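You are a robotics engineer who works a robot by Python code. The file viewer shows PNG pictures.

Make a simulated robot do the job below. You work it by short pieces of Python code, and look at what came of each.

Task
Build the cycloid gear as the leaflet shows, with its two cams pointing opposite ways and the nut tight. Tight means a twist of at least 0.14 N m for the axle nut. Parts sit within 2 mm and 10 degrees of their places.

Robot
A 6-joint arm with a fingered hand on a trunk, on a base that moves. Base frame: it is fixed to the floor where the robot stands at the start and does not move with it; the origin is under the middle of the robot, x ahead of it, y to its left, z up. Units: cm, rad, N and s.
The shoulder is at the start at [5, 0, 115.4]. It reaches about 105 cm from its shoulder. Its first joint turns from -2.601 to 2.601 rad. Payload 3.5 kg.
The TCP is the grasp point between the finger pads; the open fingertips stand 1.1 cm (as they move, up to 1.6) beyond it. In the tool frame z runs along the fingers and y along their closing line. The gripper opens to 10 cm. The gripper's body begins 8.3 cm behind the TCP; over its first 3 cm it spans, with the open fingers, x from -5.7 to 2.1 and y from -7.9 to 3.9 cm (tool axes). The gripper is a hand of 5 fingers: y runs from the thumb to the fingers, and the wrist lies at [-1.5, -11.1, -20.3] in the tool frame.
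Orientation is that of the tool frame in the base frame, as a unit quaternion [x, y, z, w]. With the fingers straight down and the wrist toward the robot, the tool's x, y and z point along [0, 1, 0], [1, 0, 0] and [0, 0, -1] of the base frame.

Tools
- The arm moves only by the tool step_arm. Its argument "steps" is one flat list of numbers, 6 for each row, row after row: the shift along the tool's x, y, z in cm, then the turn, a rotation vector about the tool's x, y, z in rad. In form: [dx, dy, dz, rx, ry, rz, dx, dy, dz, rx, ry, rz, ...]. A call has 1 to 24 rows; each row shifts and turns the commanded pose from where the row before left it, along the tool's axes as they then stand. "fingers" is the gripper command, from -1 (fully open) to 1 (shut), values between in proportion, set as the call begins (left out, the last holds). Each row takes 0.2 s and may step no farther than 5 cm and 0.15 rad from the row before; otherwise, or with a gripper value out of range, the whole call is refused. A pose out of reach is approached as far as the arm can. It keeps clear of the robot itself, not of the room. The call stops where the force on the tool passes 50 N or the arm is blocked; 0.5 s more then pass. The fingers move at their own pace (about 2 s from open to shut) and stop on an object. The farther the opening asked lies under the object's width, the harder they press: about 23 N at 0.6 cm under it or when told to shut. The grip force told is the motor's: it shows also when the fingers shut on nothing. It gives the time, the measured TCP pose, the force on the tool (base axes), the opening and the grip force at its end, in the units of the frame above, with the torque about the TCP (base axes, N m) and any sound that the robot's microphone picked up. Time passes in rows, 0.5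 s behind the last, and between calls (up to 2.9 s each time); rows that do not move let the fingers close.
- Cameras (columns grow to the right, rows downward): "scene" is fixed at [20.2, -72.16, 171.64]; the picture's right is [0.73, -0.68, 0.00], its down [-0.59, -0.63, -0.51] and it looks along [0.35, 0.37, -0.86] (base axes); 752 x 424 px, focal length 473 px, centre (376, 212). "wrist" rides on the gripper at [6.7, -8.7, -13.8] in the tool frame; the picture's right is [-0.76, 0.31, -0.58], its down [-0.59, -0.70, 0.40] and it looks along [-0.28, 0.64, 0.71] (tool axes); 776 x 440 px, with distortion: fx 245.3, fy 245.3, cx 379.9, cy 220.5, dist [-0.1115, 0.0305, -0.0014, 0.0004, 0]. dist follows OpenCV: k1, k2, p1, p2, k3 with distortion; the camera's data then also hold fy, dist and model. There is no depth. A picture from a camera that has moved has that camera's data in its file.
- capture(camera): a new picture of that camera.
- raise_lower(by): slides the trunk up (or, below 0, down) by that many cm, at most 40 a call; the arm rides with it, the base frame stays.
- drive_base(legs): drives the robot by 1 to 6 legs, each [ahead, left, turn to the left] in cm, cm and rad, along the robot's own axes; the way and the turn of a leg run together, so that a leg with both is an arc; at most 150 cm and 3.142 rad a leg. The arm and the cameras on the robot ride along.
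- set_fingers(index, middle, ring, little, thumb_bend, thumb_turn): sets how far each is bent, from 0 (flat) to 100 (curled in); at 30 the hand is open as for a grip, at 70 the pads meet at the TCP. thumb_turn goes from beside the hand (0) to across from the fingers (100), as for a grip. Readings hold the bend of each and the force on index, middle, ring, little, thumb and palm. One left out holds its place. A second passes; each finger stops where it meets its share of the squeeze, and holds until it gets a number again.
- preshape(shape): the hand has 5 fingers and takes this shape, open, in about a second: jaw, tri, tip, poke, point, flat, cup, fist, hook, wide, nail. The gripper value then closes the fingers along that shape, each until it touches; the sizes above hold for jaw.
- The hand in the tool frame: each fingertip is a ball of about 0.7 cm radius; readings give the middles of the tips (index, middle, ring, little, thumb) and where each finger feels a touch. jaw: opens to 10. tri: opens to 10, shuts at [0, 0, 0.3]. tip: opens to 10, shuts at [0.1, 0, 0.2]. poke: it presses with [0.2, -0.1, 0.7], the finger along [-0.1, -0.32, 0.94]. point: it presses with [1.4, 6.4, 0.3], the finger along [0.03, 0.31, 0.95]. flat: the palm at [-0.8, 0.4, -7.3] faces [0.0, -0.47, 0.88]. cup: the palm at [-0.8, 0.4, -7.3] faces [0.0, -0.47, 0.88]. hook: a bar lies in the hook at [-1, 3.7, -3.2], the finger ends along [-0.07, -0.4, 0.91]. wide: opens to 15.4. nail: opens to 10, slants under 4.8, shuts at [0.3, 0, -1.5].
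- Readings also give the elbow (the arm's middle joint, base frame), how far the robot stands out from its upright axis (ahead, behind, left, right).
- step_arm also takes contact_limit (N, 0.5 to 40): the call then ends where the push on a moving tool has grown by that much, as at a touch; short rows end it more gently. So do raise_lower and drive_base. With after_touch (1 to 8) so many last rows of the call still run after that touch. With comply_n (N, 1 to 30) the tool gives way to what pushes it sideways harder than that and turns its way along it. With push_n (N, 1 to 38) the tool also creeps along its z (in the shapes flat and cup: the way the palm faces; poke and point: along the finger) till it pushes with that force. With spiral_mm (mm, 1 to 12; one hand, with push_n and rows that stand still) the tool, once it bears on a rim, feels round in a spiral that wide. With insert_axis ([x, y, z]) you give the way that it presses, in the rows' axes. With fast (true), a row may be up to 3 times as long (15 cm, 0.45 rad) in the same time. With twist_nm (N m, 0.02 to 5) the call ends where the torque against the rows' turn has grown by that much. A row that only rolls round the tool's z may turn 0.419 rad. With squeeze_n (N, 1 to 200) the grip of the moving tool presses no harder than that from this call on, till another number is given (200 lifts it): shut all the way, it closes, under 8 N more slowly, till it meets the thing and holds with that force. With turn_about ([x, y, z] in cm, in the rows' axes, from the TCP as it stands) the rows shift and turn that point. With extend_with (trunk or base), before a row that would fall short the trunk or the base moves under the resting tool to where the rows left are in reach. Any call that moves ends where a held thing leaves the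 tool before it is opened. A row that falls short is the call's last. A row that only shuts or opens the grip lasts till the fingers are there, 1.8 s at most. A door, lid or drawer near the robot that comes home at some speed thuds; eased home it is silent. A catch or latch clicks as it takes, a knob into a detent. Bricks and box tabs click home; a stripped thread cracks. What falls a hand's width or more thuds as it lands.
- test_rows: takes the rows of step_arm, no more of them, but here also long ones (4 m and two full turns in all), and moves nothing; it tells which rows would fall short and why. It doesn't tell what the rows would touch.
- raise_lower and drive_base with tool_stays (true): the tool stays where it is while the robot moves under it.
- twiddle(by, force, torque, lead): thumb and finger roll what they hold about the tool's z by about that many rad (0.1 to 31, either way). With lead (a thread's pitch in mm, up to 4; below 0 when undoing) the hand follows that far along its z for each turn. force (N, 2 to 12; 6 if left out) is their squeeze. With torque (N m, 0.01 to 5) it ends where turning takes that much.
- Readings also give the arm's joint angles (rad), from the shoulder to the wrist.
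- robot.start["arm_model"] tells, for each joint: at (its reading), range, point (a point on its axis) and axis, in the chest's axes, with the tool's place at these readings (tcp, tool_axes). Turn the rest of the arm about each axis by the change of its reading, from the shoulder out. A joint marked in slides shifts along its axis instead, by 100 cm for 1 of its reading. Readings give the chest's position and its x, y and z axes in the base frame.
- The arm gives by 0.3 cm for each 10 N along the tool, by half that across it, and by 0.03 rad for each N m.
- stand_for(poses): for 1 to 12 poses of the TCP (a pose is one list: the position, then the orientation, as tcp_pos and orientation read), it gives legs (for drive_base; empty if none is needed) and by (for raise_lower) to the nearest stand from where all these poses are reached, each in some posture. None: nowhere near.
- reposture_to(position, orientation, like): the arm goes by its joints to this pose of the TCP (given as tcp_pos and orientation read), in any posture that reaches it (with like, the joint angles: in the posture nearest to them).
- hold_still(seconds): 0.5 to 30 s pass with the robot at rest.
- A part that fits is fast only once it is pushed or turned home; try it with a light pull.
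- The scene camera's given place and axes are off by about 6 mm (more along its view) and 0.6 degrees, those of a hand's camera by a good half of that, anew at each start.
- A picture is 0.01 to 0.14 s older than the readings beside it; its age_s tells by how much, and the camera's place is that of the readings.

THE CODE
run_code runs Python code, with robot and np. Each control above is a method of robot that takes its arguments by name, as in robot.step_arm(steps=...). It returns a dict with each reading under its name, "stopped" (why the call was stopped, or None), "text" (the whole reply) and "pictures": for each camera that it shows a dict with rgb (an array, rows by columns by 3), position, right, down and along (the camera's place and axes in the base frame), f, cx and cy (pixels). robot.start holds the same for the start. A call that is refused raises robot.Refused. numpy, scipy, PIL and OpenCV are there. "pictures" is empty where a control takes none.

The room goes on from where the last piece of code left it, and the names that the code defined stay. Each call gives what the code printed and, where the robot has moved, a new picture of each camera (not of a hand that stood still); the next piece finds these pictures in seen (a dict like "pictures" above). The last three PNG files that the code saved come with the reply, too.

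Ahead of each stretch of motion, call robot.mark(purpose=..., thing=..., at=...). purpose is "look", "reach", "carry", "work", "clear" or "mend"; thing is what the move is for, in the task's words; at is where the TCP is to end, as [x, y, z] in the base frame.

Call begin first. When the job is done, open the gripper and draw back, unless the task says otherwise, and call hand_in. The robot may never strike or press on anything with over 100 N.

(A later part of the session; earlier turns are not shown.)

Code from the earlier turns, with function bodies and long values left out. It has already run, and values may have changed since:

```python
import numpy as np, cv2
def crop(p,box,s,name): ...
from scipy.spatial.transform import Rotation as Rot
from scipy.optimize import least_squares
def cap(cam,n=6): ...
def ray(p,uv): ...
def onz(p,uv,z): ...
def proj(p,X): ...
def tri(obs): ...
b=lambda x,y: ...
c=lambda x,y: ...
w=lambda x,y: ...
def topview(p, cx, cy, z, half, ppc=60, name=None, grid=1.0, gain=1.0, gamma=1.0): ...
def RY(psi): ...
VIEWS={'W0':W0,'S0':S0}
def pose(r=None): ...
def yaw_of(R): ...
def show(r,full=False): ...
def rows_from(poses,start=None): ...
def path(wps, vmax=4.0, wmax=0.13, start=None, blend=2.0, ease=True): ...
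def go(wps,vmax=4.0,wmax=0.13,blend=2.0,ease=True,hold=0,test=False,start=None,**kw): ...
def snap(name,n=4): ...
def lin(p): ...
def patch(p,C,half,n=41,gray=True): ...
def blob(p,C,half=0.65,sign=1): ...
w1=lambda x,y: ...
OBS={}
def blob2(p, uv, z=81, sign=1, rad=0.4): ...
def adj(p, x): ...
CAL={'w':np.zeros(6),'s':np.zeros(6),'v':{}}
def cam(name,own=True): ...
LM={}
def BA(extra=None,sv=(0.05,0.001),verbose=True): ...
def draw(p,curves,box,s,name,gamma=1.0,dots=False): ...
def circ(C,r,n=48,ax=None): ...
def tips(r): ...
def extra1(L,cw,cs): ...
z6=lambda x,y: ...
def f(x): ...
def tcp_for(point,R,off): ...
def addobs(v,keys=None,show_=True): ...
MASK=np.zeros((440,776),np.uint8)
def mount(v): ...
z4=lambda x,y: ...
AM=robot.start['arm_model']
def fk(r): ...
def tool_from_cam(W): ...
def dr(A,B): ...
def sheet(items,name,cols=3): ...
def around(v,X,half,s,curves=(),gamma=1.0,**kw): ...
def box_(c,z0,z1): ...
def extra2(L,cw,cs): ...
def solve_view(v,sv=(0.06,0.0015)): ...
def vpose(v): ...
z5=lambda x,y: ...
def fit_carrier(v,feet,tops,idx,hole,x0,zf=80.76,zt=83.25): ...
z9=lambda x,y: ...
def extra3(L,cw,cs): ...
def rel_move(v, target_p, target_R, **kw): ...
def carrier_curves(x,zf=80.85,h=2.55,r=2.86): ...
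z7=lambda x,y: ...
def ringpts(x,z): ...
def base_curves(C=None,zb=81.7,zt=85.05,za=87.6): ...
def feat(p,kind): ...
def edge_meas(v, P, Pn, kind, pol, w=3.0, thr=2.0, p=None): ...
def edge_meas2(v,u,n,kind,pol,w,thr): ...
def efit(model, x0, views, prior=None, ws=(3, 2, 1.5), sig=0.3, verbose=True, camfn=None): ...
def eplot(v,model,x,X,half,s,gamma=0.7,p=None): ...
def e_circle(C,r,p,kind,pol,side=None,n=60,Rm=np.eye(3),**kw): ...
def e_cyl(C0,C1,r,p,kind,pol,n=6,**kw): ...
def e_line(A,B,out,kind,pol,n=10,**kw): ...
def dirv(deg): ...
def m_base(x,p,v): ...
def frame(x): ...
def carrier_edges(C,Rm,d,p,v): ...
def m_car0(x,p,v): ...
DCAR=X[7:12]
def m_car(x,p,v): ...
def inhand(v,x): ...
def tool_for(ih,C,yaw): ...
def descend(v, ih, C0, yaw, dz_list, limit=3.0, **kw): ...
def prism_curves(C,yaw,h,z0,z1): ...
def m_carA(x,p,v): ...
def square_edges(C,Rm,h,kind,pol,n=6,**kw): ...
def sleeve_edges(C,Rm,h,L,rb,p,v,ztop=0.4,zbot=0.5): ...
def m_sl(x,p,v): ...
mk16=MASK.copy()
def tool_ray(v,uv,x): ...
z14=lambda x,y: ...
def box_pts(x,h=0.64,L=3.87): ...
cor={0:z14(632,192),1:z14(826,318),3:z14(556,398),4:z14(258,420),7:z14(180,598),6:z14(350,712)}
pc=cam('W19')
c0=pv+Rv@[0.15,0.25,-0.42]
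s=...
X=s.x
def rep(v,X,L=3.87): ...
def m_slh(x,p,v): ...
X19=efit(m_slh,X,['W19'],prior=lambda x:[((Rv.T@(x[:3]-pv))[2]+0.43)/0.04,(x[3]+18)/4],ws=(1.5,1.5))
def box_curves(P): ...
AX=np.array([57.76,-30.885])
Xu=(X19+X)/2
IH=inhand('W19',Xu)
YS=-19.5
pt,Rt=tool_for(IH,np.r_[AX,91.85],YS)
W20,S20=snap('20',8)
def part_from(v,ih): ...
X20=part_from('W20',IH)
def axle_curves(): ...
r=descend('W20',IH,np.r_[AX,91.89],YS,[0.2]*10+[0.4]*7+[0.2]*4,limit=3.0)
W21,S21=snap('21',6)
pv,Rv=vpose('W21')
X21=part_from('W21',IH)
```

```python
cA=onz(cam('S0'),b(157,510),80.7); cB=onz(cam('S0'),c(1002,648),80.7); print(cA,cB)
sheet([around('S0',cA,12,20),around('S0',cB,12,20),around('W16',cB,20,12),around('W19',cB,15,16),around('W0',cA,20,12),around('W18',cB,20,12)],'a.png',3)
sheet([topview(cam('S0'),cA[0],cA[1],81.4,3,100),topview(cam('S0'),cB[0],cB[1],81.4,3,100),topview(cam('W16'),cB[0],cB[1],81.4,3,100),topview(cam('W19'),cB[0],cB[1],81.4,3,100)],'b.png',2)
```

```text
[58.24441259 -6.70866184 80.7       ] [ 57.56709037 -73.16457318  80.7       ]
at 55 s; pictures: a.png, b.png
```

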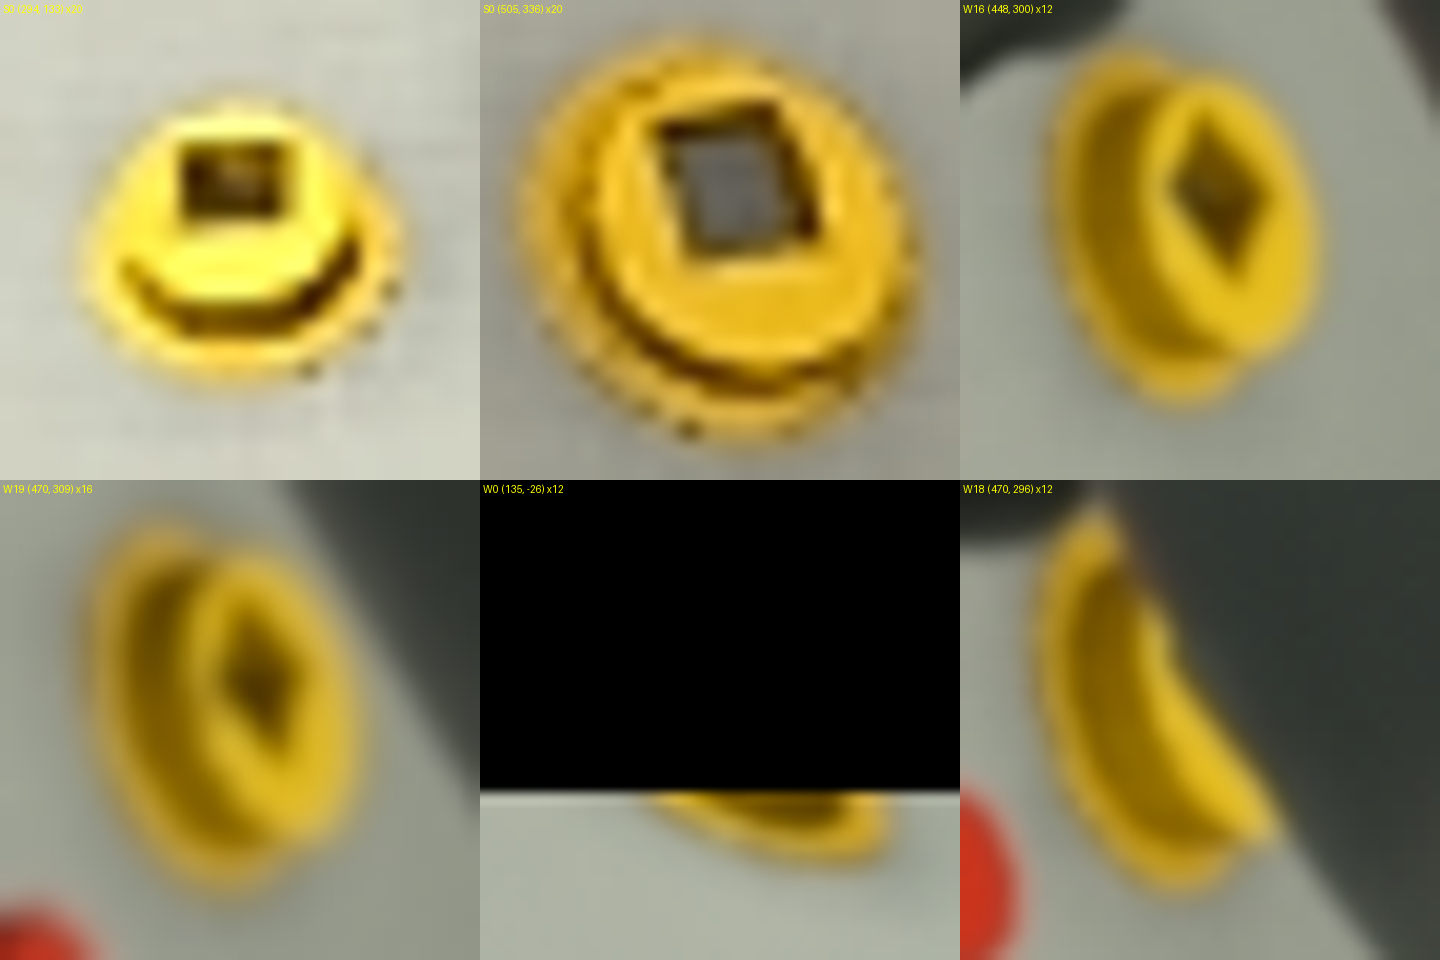

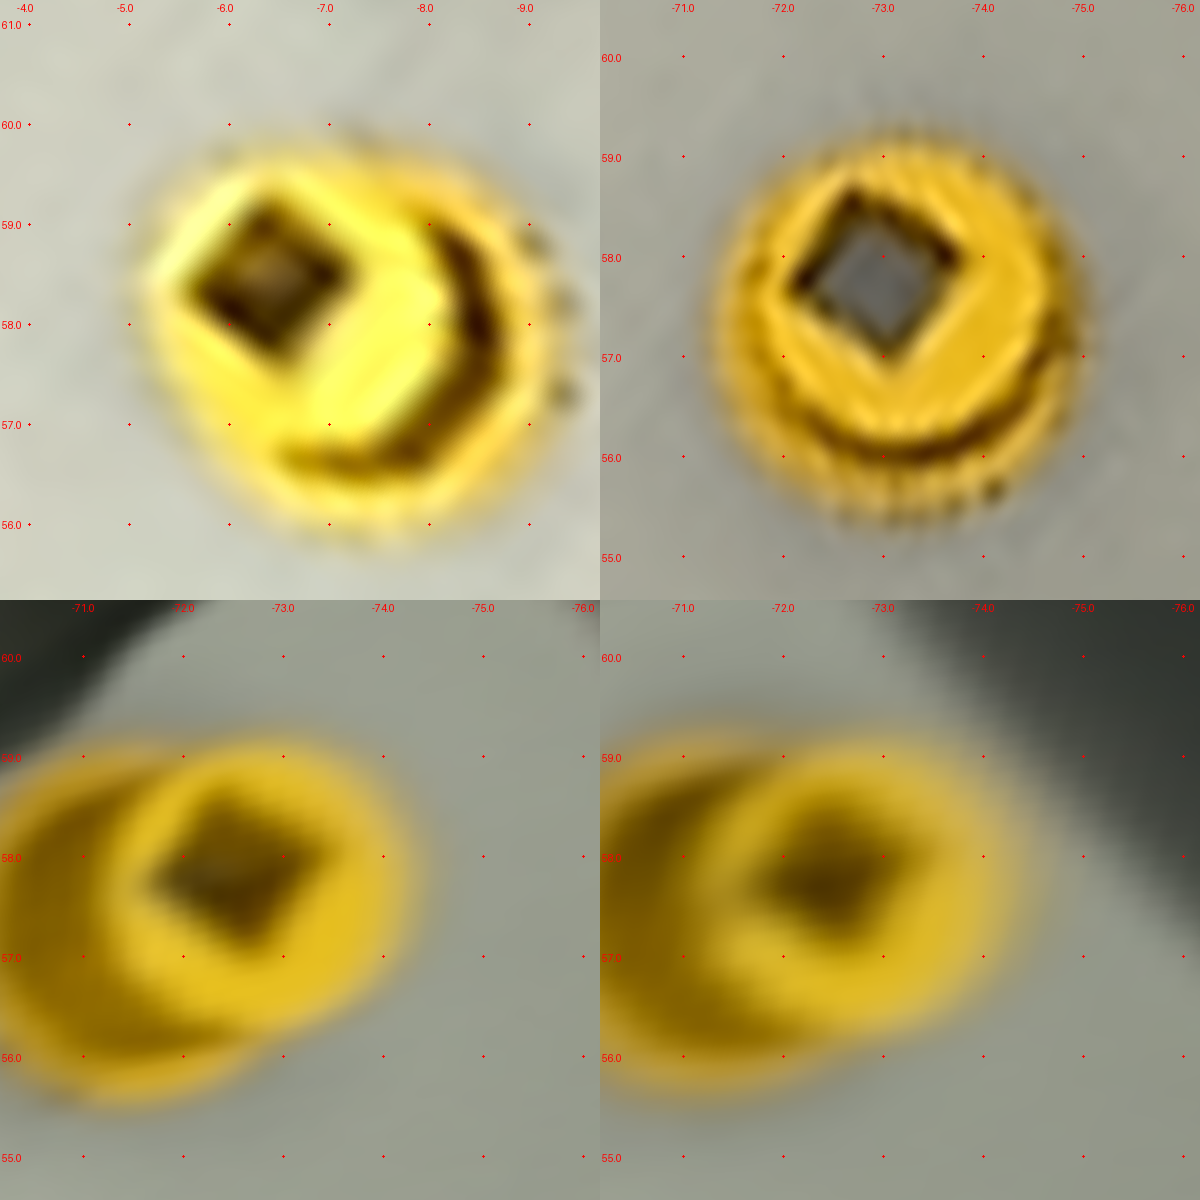

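```python
nut0=onz(cam('S0'),c(1260,232),81.2); dR=onz(cam('S0'),b(416,404),82.2); dL=onz(cam('S0'),b(288,216),82.2); print(nut0,dR,dL)
plan={'camB':([57.6,-73.2,81.3],-33),'cam1':([*AX,85],-19.5),'cam1h':([*AX,90],-12),'discR':([*dR[:2],82],8),'disc1':([*AX,89],56.4),'camA':([58.2,-6.7,81.3],79),'cam2':([*AX,89],-73.6),'discL':([*dL[:2],82],-8),'disc2':([*AX,89],-83.6),'crank':([55.3,-59,81.8],-13.6),'nut':([*nut0[:2],81],-30),'nut2':([*AX,88],-13.6)}
r=robot.stand_for(poses=[[float(x) for x in list(p)+list(Rot.from_matrix(RY(y)).as_quat())] for p,y in plan.values()]); print(r['text'])
def ik(p,R,chest,q0=None):
    rg=np.array(AM['range']); idx=[0,1,3,4,5,6]
    def f(z):
        q=np.zeros(7); q[idx]=z; pp,RR=fk({'joint angles':q,'chest axes':np.eye(3),'chest position':chest}); return np.r_[pp-p,20*Rot.from_matrix(RR@R.T).as_rotvec()]
    s=least_squares(f,q0 if q0 is not None else [0.3,1.4,0.1,0,-0.9,0]); return s.x
for ch in([-8,-28,115.3],[-10,-30,115.3],[-6,-24,115.3]):
    print(ch)
    for k,(p,y) in plan.items(): print('  ',k,ik(np.array(p),RY(y),np.array(ch)).round(2))
```

```text
[ 75.23712281 -70.08643024  81.2       ] [ 69.02362265 -10.52370168  82.2       ] [71.85119557  1.24469938 82.2       ]
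legs: [[-7.5, -30.0, 0.0]]
by: -10.0
[-8, -28, 115.3]
   camB [ 0.68  1.36  0.18  0.09 -0.72 -0.15]
   cam1 [ 0.01  1.37  0.03 -0.28 -0.77  0.47]
   cam1h [ 0.04  1.47  0.02 -0.13 -0.84  0.22]
   discR [-0.23  1.37  0.16 -0.08 -0.72  0.13]
   disc1 [ 0.23  1.47  0.1   0.63 -1.27 -1.35]
   camA [-0.16  1.35  0.15  0.66 -1.18 -1.42]
   cam2 [-0.13  1.46  0.09 -0.65 -1.39  1.51]
   discL [-0.43  1.39  0.23 -0.44 -0.87  0.77]
   disc2 [-0.14  1.47  0.11 -0.65 -1.5   1.65]
   crank [ 0.57  1.34  0.09  0.29 -0.74 -0.48]
   nut [ 0.51  1.39  0.31 -0.01 -0.75  0.02]
   nut2 [ 0.04  1.43  0.02 -0.17 -0.8   0.28]
[-10, -30, 115.3]
   camB [ 0.63  1.36  0.18  0.05 -0.72 -0.09]
   cam1 [-0.03  1.38  0.05 -0.31 -0.79  0.52]
   cam1h [ 0.    1.47  0.04 -0.17 -0.84  0.28]
   discR [-0.25  1.37  0.19 -0.1  -0.73  0.17]
   disc1 [ 0.19  1.47  0.11  0.62 -1.25 -1.31]
   camA [-0.19  1.36  0.17  0.65 -1.17 -1.39]
   cam2 [-0.16  1.47  0.11 -0.65 -1.41  1.53]
   discL [-0.44  1.39  0.26 -0.44 -0.88  0.78]
   disc2 [-0.16  1.47  0.13 -0.64 -1.52  1.67]
   crank [ 0.52  1.34  0.1   0.25 -0.73 -0.42]
   nut [ 0.47  1.39  0.32 -0.04 -0.75  0.07]
   nut2 [-0.    1.44  0.04 -0.2  -0.81  0.33]
[-6, -24, 115.3]
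   camB [ 0.74  1.36  0.19  0.15 -0.73 -0.25]
   cam1 [ 0.1   1.36  0.01 -0.21 -0.74  0.35]
   cam1h [ 0.13  1.47  0.   -0.07 -0.82  0.11]
   discR [-0.17  1.36  0.13 -0.03 -0.71  0.05]
   disc1 [ 0.31  1.46  0.09  0.64 -1.32 -1.41]
   camA [-0.1   1.34  0.12  0.66 -1.21 -1.48]
   cam2 [-0.06  1.46  0.07 -0.64 -1.35  1.46]
   discL [-0.39  1.38  0.2  -0.42 -0.85  0.72]
   disc2 [-0.07  1.46  0.08 -0.65 -1.46  1.6 ]
   crank [ 0.64  1.34  0.1   0.35 -0.77 -0.59]
   nut [ 0.57  1.39  0.31  0.04 -0.75 -0.06]
   nut2 [ 0.12  1.43  0.   -0.1  -0.78  0.16]
at 55 s; pictures: scene, wrist
```

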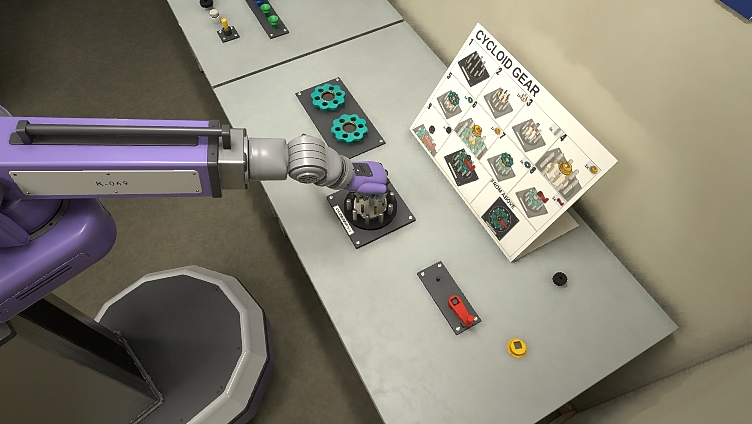

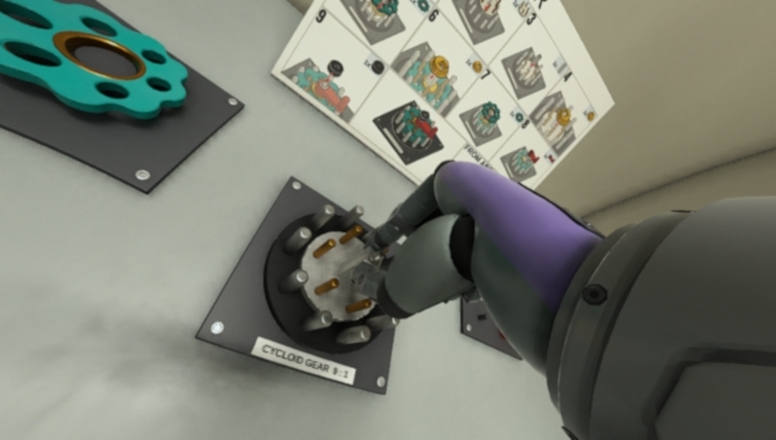

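```python
pv,Rv=vpose('W21')
robot.mark(purpose='clear',thing='square sleeve',at=[57.5,-30.9,90.3])
ps=[(pv,Rv),(pv,Rv)]+[(pv+[0,0,z],Rv) for z in(0.4,1.2,2.4,3.5,4.0)]
r=show(robot.step_arm(steps=rows_from(ps,(pv,Rv)),fingers=0.12))
W22,S22=snap('22',6); W22['mask']=mk16; addobs('W22',show_=False); solve_view('W22')
robot.mark(purpose='reach',thing='first cam',at=[57.6,-73.2,81.3])
r=show(robot.drive_base(legs=[[-8,-30,0]])); print(r['robot x, y, heading'],r['chest position'],r['chest axes'])
W23,S23=snap('23',6); W23['mask']=mk16; addobs('W23')
sheet([around('W22',[*AX,85],45,8,prism_curves(AX,-19.9,.64,82.78,86.65)+axle_curves(),gamma=.8),around('S23',[*AX,84],24,15,prism_curves(AX,-19.9,.64,82.78,86.65),gamma=.8)],'a.png',2)
```

```text
t 57.7 tcp [ 57.51 -30.79  90.33] yaw -21.01 z-axis [ 0.0354 -0.0339 -0.9988] F [-0.1, 0.2, -0.4] M [0.0, -0.05, -0.01] open 4.44 grip 0.0 ff [0.0, 0.0, 0.0, 0.0, 0.0, 0.0] STOP: None
    joints allow a turn about the tool's z of [2.618, -2.269]
W22 ['bFL', 'bFR', 'bBR', 'bBL', 'dFR', 'dBR', 'cFL'] [ 0.0058  0.0428  0.0485  0.0012 -0.0013 -0.0004] res [ 0.14  0.06 -0.07  0.06  0.12  0.15  0.19 -0.09 -0.1   0.09 -0.04 -0.04 -0.36 -0.3 ]
t 60.0 tcp [ 49.75 -60.86  90.3 ] yaw -20.91 z-axis [ 0.0382 -0.0344 -0.9987] F [-0.7, -0.1, -0.2] M [0.02, 0.01, -0.01] open 4.44 grip 0.0 ff [0.1, 0.0, 0.0, 0.1, 0.1, 0.0] STOP: None
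[-8.01, -30.06, -0.0] [-7.84, -29.97, 115.39] [[1.0, 0.0, -0.0004], [0.0, 1.0, 0.0002], [0.0004, -0.0002, 1.0]]
W23 bBR [98.6 88.5] [1.06 2.12]
W23 cFL [212.2 209.1] [0.56 1.87]
W23 cBL [236.6 178.9] [0.55 1.55]
W23 cFR [333.8 273.2] [0.41 1.66]
at 60 s; pictures: scene, wrist, a.png
```

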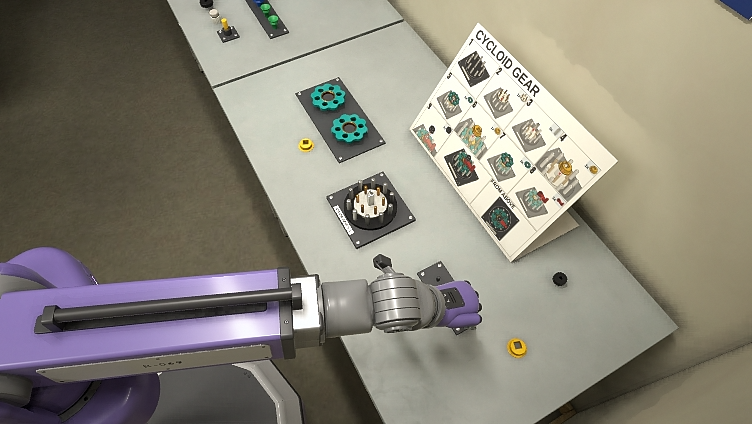

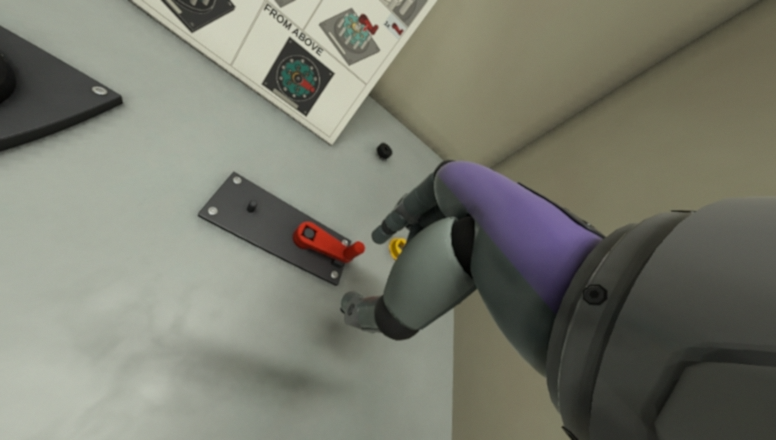

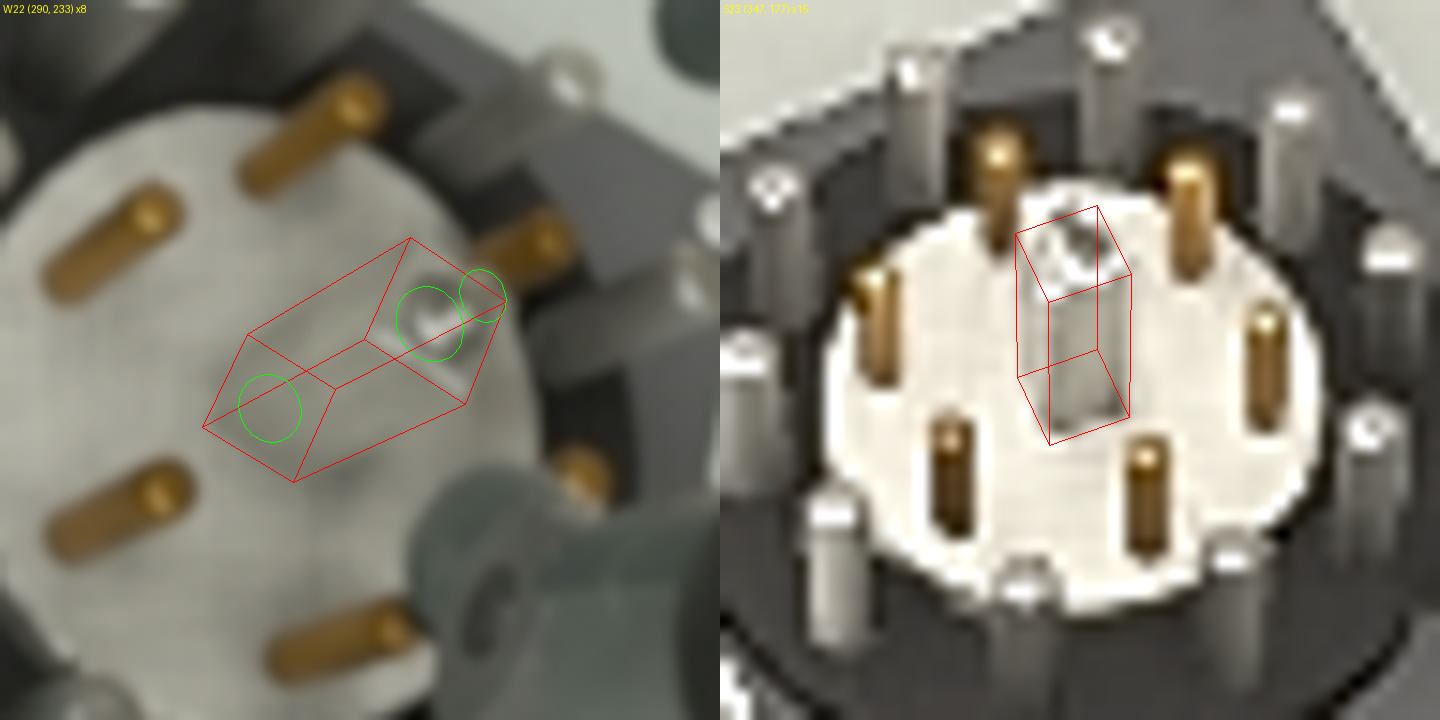

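```python
solve_view('W23',sv=(0.12,0.002))
def cam_edges(C,Rm,d,p,v):
    # C: centre of the square hole on the top face; Rm x-axis: from hole toward boss centre
    Rb,Rf,H,hf,e,hh=d; up=Rm[:,2]; B=C+e*Rm[:,0]; E=[]
    vw=p['position']-C; el=(vw@up)/np.linalg.norm(vw)
    E+=square_edges(C,Rm,hh,'gray',1,n=6,thr=5)
    E.append(e_circle(B,Rb,p,'gray',-1,'near',n=48,Rm=Rm,thr=6))
    E.append(e_circle(B-H*up,Rf,p,'yellow',-1,'near',n=48,Rm=Rm,thr=10))
    far=e_circle(B,Rb,p,'yellow',-1,'far',n=48,Rm=Rm,thr=10); fl=e_circle(B-(H-hf)*up,Rf,p,'yellow',-1,'far',n=48,Rm=Rm,thr=10)
    def hit(P,Cc):
        dd=P-p['position']; t=((Cc-p['position'])@up)/(dd@up); return np.linalg.norm(p['position']+dd*t[:,None]-Cc,axis=1)
    far['keep']&=hit(far['P'],B-(H-hf)*up)>Rf+0.1; fl['keep']&=hit(fl['P'],B)>Rb+0.15
    E+=[far,fl]
    E.append(e_circle(B-(H-hf)*up,Rb,p,'gray',1,'near',n=48,Rm=Rm,thr=5,w=0.6))
    return E
def m_cam0(x,p,v): return cam_edges(*frame([x[0],x[1],x[2],x[3],0,0]),x[4:10],p,v)
for v in('W16','W18','W19'):
    m=np.zeros_like(MASK); 
    if v=='W18': m=MASK.copy(); cv2.fillPoly(m,[np.int32([[470,290],[470,340],[495,340],[490,322],[481,302]])],0)
    VIEWS[v]['mask0']=VIEWS[v]['mask']; VIEWS[v]['mask']=m
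XCB=efit(m_cam0,[57.8,-72.9,81.3,-123,1.5,1.85,1.2,0.2,0.3,0.63],['S0','W16','W19'],prior=lambda x:[(x[2]-x[6]-80.12)/0.1],ws=(3,2,1.5,1.5))
sheet([eplot(v,m_cam0,XCB,XCB[:3]-[0,0,.5],h,240/h) for v,h in(('S0',12),('W16',20),('W19',16))],'a.png',3)
e_=XCB[8]; Bc=XCB[:3]+e_*dirv(XCB[3]); psi=XCB[3]+90; print(Bc,psi)
r=rel_move('W23',np.r_[Bc[:2],85.5],RY(psi),vmax=2.5,hold=1); print(r['fingertips'])
W24,S24=snap('24',6); W24['mask']=mk16; addobs('W24'); solve_view('W24',sv=(0.12,0.002))
around('W24',Bc,40,10,[circ(Bc,1.5)]).save('b.png')
```

```text
W23 ['bBR', 'cFL', 'cBL', 'cFR'] [-0.036  -0.1438 -0.0067  0.0011 -0.0004 -0.0002] res [-0.01 -0.01 -0.   -0.06 -0.04  0.11  0.04 -0.09]
x [  57.956  -72.937   81.099 -124.074    1.457    1.855    0.991    0.057    0.278    0.69 ] 
sd [0.011 0.014 0.01  1.518 0.007 0.01  0.016 0.026 0.015 0.009] n 347 med px 0.14
[ 57.79977522 -73.16716846  81.09889169] -34.07399369279513
t 62.3 tcp [ 57.94 -73.03  85.51] yaw -34.05 z-axis [-0.0019  0.0035 -1.    ] F [0.0, 0.0, -0.7] M [-0.01, 0.01, -0.03] open 4.44 grip 0.1 ff [0.0, 0.1, 0.0, 0.0, 0.1, 0.0] STOP: None
    joints allow a turn about the tool's z of [2.269, -1.92]
[[0.05, 2.86, 0.37], [-0.92, -1.18, -3.25], [-2.45, -1.7, -4.09], [-3.34, -1.63, -4.84], [0.06, -3.06, 0.27]]
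W24 cFR [194.7 384.2] [-1.2   3.59]
W24 ['cFR'] [ 0.0003 -0.1298  0.0919  0.0006  0.0003  0.0003] res [ 0.   -0.03]
at 62 s; pictures: scene, wrist, a.png, b.png
```

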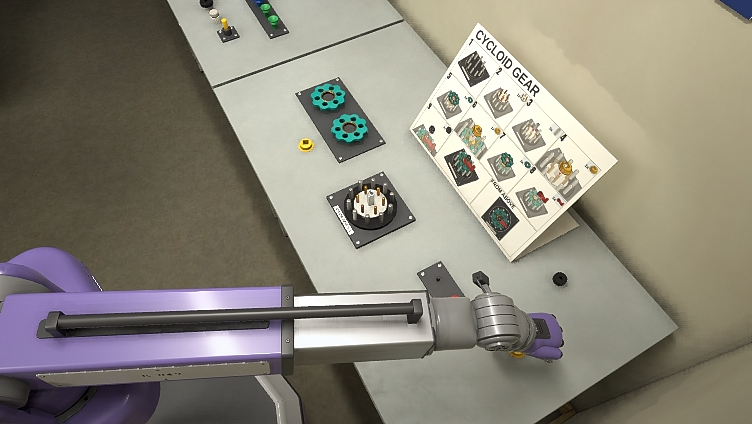

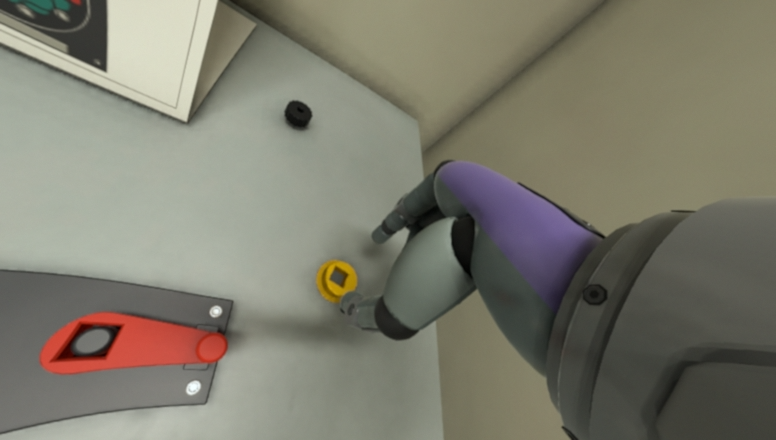

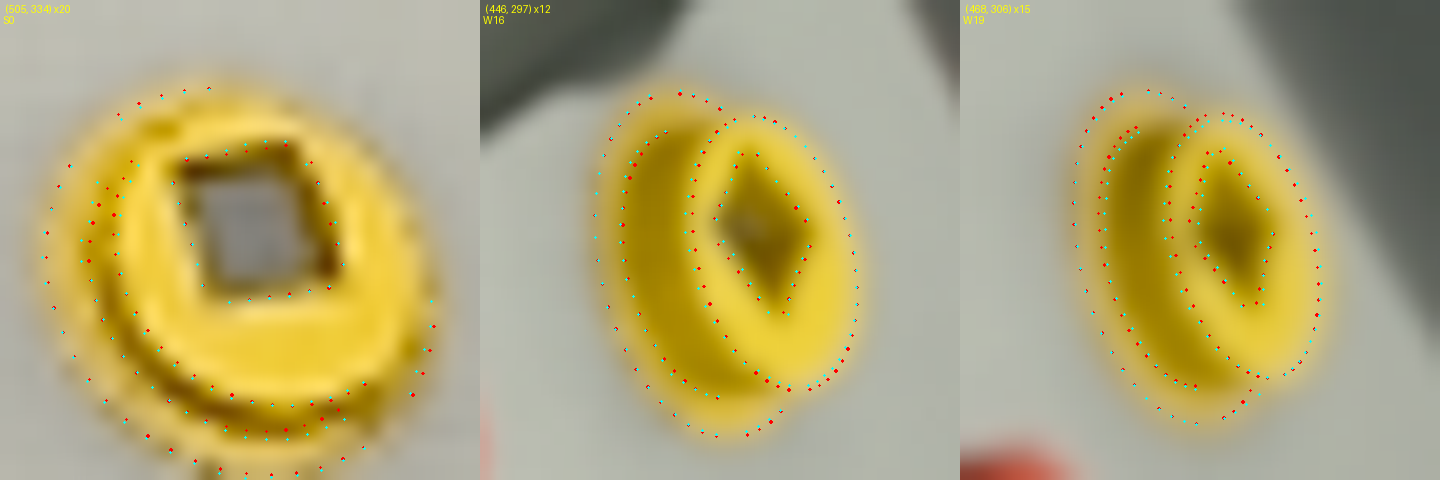

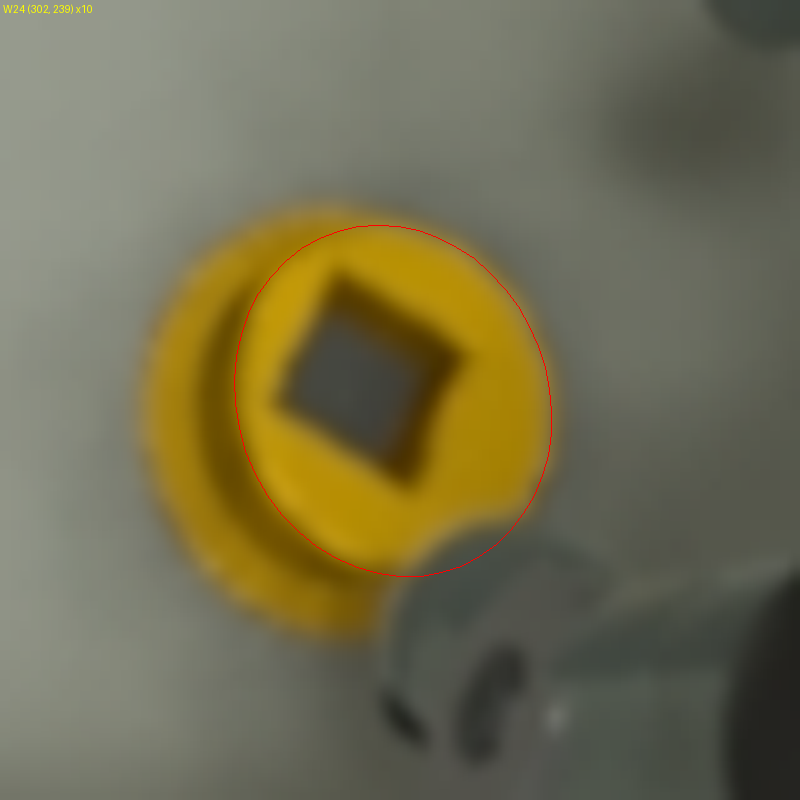

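```python
def finger_mask(v,extra=0):
    r=VIEWS[v]['rd']; pv,Rv=vpose(v); p=cam(v); m=np.zeros((440,776),np.uint8)
    cv2.fillPoly(m,[np.int32([[400,200],[445,155],[490,165],[600,220],[776,190],[776,440],[555,440],[475,300],[410,342],[378,330],[374,310],[384,280],[392,258]])],1)
    ft=np.array(r['fingertips']); th=ft[4]; ix=ft[0]
    def ball(q,rad):
        X=pv+Rv@q; cv2.fillConvexPoly(m,np.int32(np.round(proj(p,circ(X,rad,24,ax=X-p['position'])))),1)
    ip=np.array([th[0],np.interp(th[1],[-5.8,-3.6,-2.27,-0.9],[-6.0,-4.85,-3.55,-2.5]),-1.75])
    for t in np.linspace(0,1,6): ball(th+t*(ip-th),0.85+0.2*t+extra); ball(ip+t*(np.array([0,-5.6,-4.2])-ip),1.0+extra); ball(ix+t*(np.array([0,ix[1]*0.45+2.6,-4.2])-ix),0.75+0.2*t+extra)
    VIEWS[v]['mask']=m; return m
finger_mask('W24')
XCB=efit(m_cam0,XCB,['S0','W16','W19','W24'],prior=lambda x:[(x[2]-x[6]-80.12)/0.1],ws=(2,1.5,1.5)); DCAM=XCB[4:10]
def m_cam(x,p,v): return cam_edges(*frame(x),DCAM,p,v)
X24=efit(m_cam,list(XCB[:4])+[0,0],['W24'],prior=lambda x:[x[4]/.001,x[5]/.001,(x[2]-XCB[2])/0.05],ws=(2,1.5,1.5))
eplot('W24',m_cam,X24,X24[:3],30,12).save('a.png')
Bc=X24[:3]+(DCAM[4]-0.1)*dirv(X24[3]); Rg=RY(X24[3]+90)@Rot.from_rotvec([-0.03,0,0]).as_matrix()
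print('tips z',(Rg@[0,2.1,0.38])[2],(Rg@[0,-2.0,0.23])[2])
pg=tcp_for([Bc[0],Bc[1],X24[2]-0.10],Rg,[0.05,0.05,0.3]); print(pg)
```

```text
x [  57.971  -72.935   81.093 -123.921    1.463    1.851    0.994    0.076    0.289    0.69 ] 
sd [0.007 0.009 0.009 0.849 0.004 0.007 0.015 0.022 0.009 0.006] n 441 med px 0.12
x [  57.978  -72.937   81.087 -123.653   -0.      -0.   ] 
sd [0.009 0.017 0.034 0.97  0.001 0.001] n 100 med px 0.06
tips z -0.31683846239937435 -0.28988750816725845
[ 57.79641138 -73.10304849  81.28518205]
at 62 s; pictures: a.png
```

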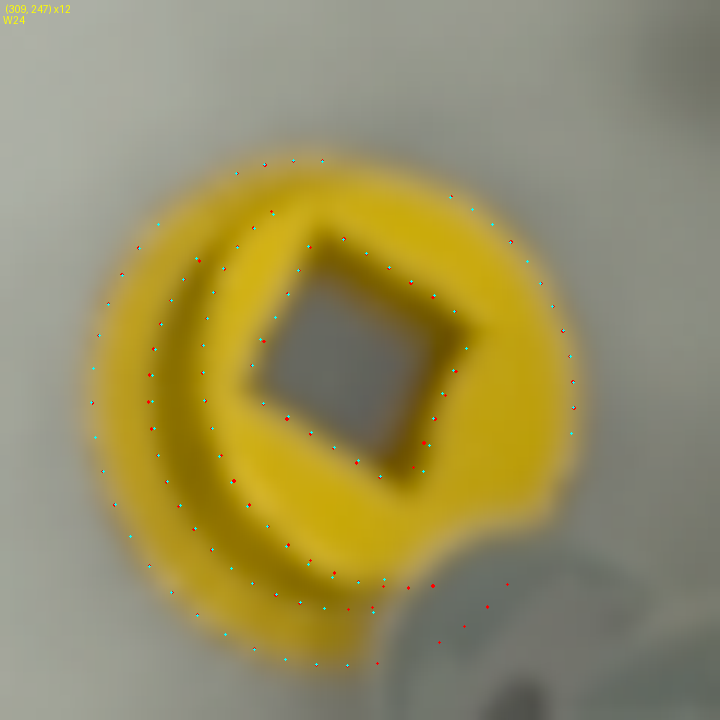

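```python
robot.mark(purpose='reach',thing='first cam',at=[float(x) for x in pg])
r=rel_move('W24',pg,Rg,vmax=1.0,hold=1); print(r['fingertips'])
W25,S25=snap('25',6); finger_mask('W25'); addobs('W25'); 
def solve_view_with(v,model,x,sv=(0.1,0.002),init=None,ws=(3,2,1.5)):
    # camera correction from a part of known pose plus the screw landmarks
    ks=[k for k in OBS if v in OBS[k] and k in LM]
    camfn=lambda y,v_:adj(VIEWS[v],CAL['w']+y)
    y0=CAL['v'].get(v,np.zeros(6)) if init is None else init
    def pr(y): return np.r_[(y-(0 if init is None else init))/np.r_[[sv[0]]*3,[sv[1]]*3],np.ravel([(proj(camfn(y,v),LM[k])-OBS[k][v])/0.25 for k in ks])]
    CAL['v'][v]=efit(lambda y,p,v_:model(x,p,v_),y0,[v],prior=pr,camfn=camfn,ws=ws,sig=0.5)
solve_view_with('W25',m_cam,X24,init=CAL['v']['W24'],sv=(0.06,0.0015))
pv,Rv=vpose('W25'); print(pv,'grip point in tool',Rv.T@(np.r_[Bc[:2],X24[2]]-pv))
pc=cam('W25'); T=pv+np.array(r['fingertips'])@Rv.T
sheet([eplot('W25',m_cam,X24,X24[:3],45,8),around('W25',X24[:3],45,8,[(circ(t,0.7,ax=t-pc['position']),(0,0,255)) for t in T],gamma=.7)],'a.png',2)
```

```text
t 64.4 tcp [ 57.68 -72.95  81.29] yaw -33.54 z-axis [ 0.0238 -0.019  -0.9995] F [0.1, -0.6, 2.1] M [0.05, 0.05, 0.03] open 4.45 grip 0.1 ff [0.1, 0.1, 0.1, 0.0, 2.2, 0.0] STOP: None
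    touch [None, None, None, None, [0.46, -3.31, 1.19]]
    joints allow a turn about the tool's z of [2.269, -1.92]
[[0.05, 2.86, 0.37], [-0.92, -1.18, -3.25], [-2.45, -1.7, -4.09], [-3.34, -1.63, -4.84], [0.06, -3.06, 0.27]]
W25 cFR [192.5 391. ] [2.56 4.09]
x [-0.13  -0.13   0.06   0.001 -0.002  0.   ] 
sd [0.05  0.025 0.015 0.001 0.003 0.001] n 109 med px 0.13
[ 57.70999124 -73.03897529  81.28539791] grip point in tool [0.04465865 0.16007284 0.20370962]
at 64 s; pictures: scene, wrist, a.png
```

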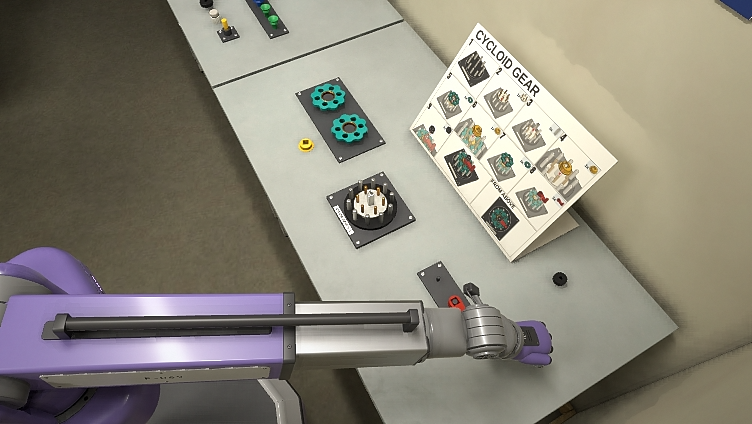

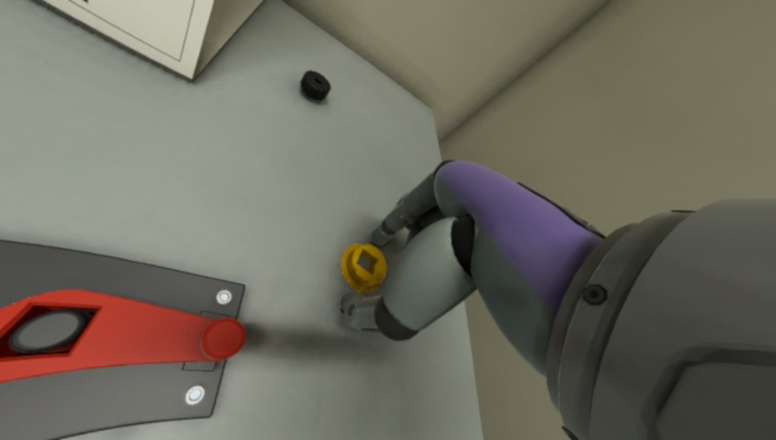

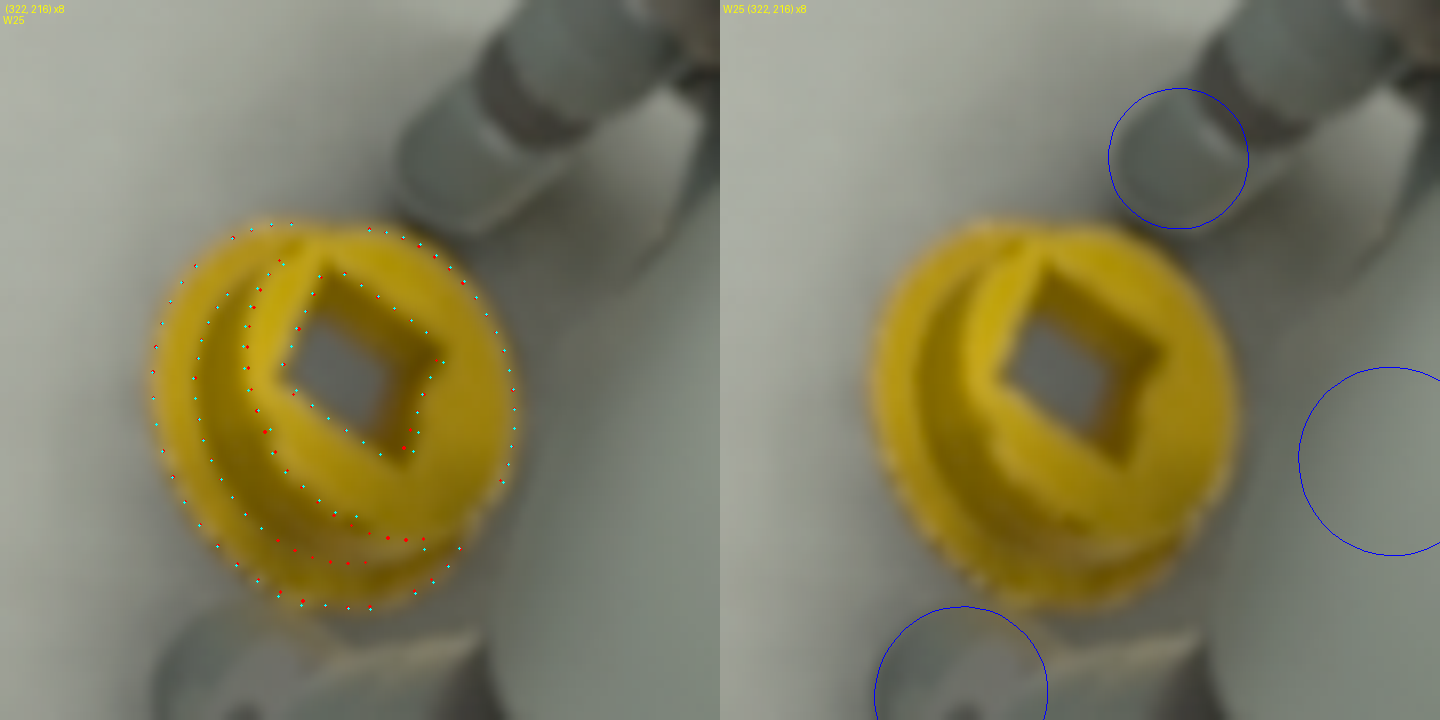

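```python
r=show(robot.step_arm(steps=[0,0.1,-0.09,0,0,0]+[0]*6*5,fingers=0.62,squeeze_n=10)); print(r['fingertips'],r['bend'])
W26,S26=snap('26',6); finger_mask('W26'); addobs('W26'); CAL['v']['W26']=CAL['v']['W25'].copy()
pv,Rv=vpose('W26')
X26=efit(m_cam,X24,['W26'],prior=lambda x:[x[4]/.05,x[5]/.05,(x[2]-XCB[2])/0.06],ws=(3,2,1.5)); print(inhand('W26',X26)[0])
sheet([eplot('W26',m_cam,X26,X26[:3],45,8),around('W26',X26[:3],45,8,gamma=.7)],'a.png',2)
```

```text
t 66.0 tcp [ 57.83 -73.05  81.3 ] yaw -33.64 z-axis [ 0.0248 -0.0208 -0.9995] F [0.0, 0.8, -1.0] M [-0.01, 0.01, 0.01] open 2.31 grip 9.9 ff [10.1, 0.0, 0.1, 0.0, 10.2, 0.0] STOP: None
    mean force [-0.16, 0.1, 0.42]
    touch [[-0.04, 1.3, 0.26], None, None, None, [-0.07, -1.59, 0.32]]
    joints allow a turn about the tool's z of [2.269, -1.92]
[[0.03, 1.69, 0.38], [-0.76, -1.58, -4.36], [-2.32, -2.04, -5.01], [-3.13, -1.79, -5.99], [-0.03, -2.19, 0.17]] [60.0, 99.0, 99.0, 100.0, 59.0, 100.0]
W26 cFR [192.2 395.5] [1.87 1.82]
x [  57.74   -72.77    81.001 -123.083   -0.014    0.009] 
sd [0.024 0.047 0.071 1.077 0.01  0.012] n 73 med px 0.17
[ 0.16228916 -0.25309246  0.16200127]
at 66 s; pictures: scene, wrist, a.png
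```

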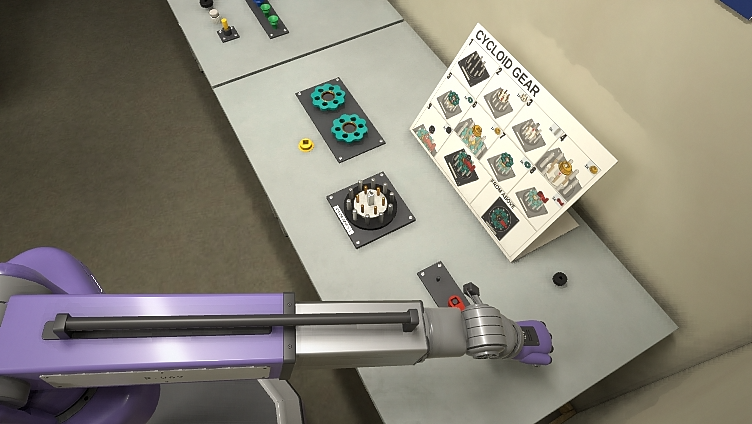

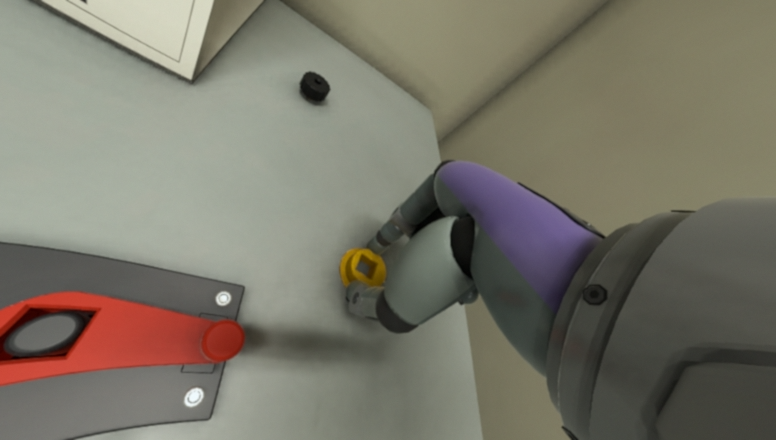

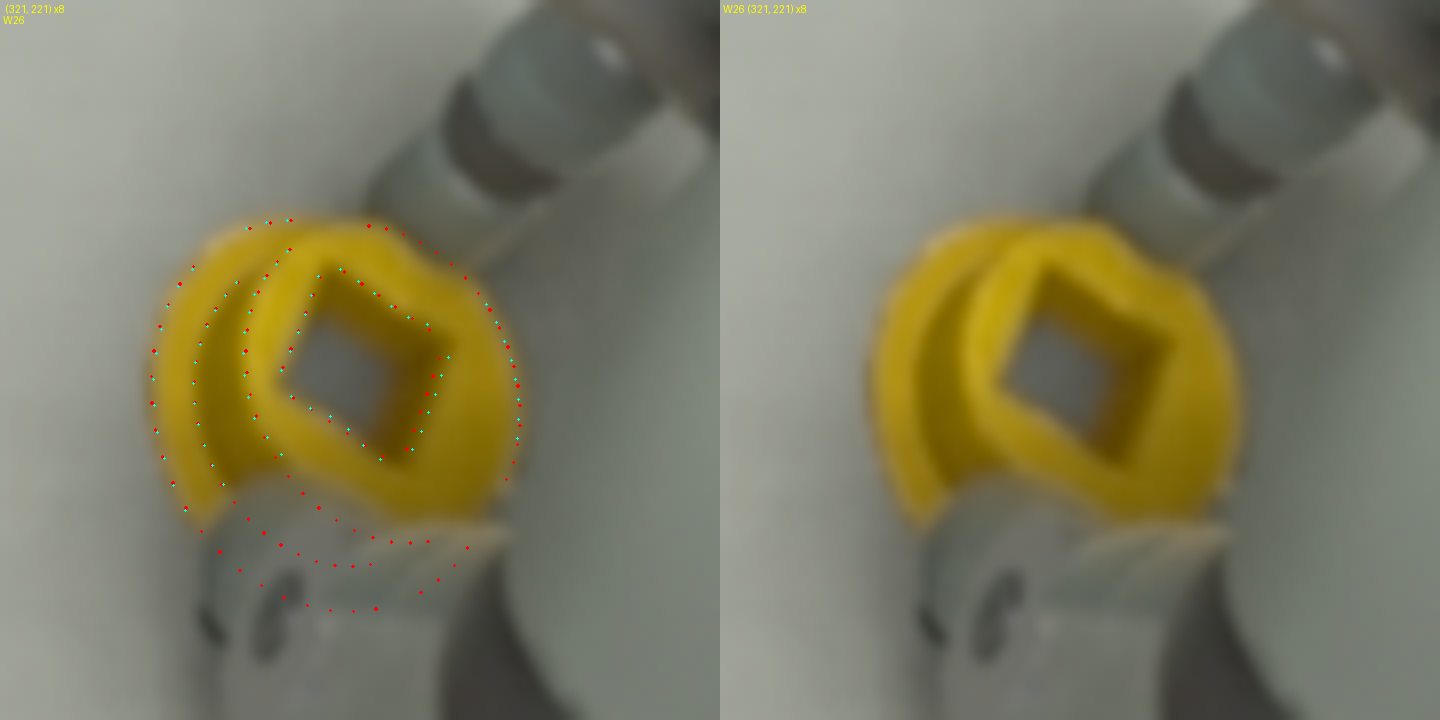

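```python
IH=inhand('W26',X26)
robot.mark(purpose='carry',thing='first cam onto the sleeve',at=[57.7,-31.0,84.5])
pt,Rt=tool_for(IH,[57.3,-39.5,89.3],-110)
ps=[(pv+[0,0,z],Rv) for z in(0.3,0.9)]+path([(pv+[0,0,5.5],Rv),([57.5,-62,88.6],Rv),(pt,Rt)],vmax=3.0,blend=2.5,start=(pv+[0,0,0.9],Rv))
r=show(robot.step_arm(steps=rows_from(ps,(pv,Rv))+[0]*6)); print(r['fingertips'])
W27,S27=snap('27',8); finger_mask('W27'); addobs('W27'); solve_view('W27',sv=(0.12,0.002))
X27=efit(m_cam,part_from('W27',IH),['W27'],prior=lambda x:[(inhand('W27',x)[0][2]-0.2)/0.08],ws=(3,2,1.5)); print(inhand('W27',X27)[0],inhand('W27',X27)[1][:,2])
sheet([eplot('W27',m_cam,X27,X27[:3],45,8),around('W27',[*AX,85],30,12,gamma=1.0),around('W27',[*AX,85],30,12,prism_curves(AX,-19.9,.65,82.78,86.65),gamma=1.0),topview(cam('W27'),AX[0],AX[1],86.65,1.8,200,grid=0)],'a.png',2)
```

```text
t 70.8 tcp [ 57.6  -39.8   89.72] yaw -20.53 z-axis [ 0.031   0.0044 -0.9995] F [1.3, 0.9, -0.1] M [0.01, -0.01, -0.02] open 2.31 grip 10.2 ff [10.1, 0.0, 0.1, 0.0, 10.0, 0.0] STOP: None
    touch [[0.03, 1.31, 0.43], None, None, None, [-0.09, -1.62, 0.27]]
    joints allow a turn about the tool's z of [2.269, -2.618]
[[0.03, 1.69, 0.38], [-0.8, -1.59, -4.89], [-2.28, -1.93, -5.54], [-3.2, -1.76, -6.29], [-0.03, -2.19, 0.17]]
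W27 bFL [ 34.4 318.3] [-0.42 -1.72]
W27 bFR [262.9 380.6] [-1.12 -1.65]
W27 bBR [320.1 240.2] [-1.09 -0.76]
W27 bBL [194.7 170.4] [-0.69 -0.37]
W27 dBR [132.6  85.3] [-0.34 -0.2 ]
W27 cFR [476.2 356.2] [-0.71 -0.31]
W27 ['bFL', 'bFR', 'bBR', 'bBL', 'dBR', 'cFR'] [ 0.1298  0.08   -0.0548  0.0005 -0.0006  0.0002] res [ 0.02 -0.02 -0.1   0.27  0.15  0.09  0.06 -0.17 -0.01  0.02 -0.11 -0.25]
x [  57.339  -39.728   89.175 -112.733    0.026    0.018] 
sd [0.042 0.044 0.081 1.413 0.009 0.012] n 66 med px 0.18
[ 0.10708034 -0.15002224  0.35661893] [-0.0006395   0.05402669 -0.99853929]
at 71 s; pictures: scene, wrist, a.png
```

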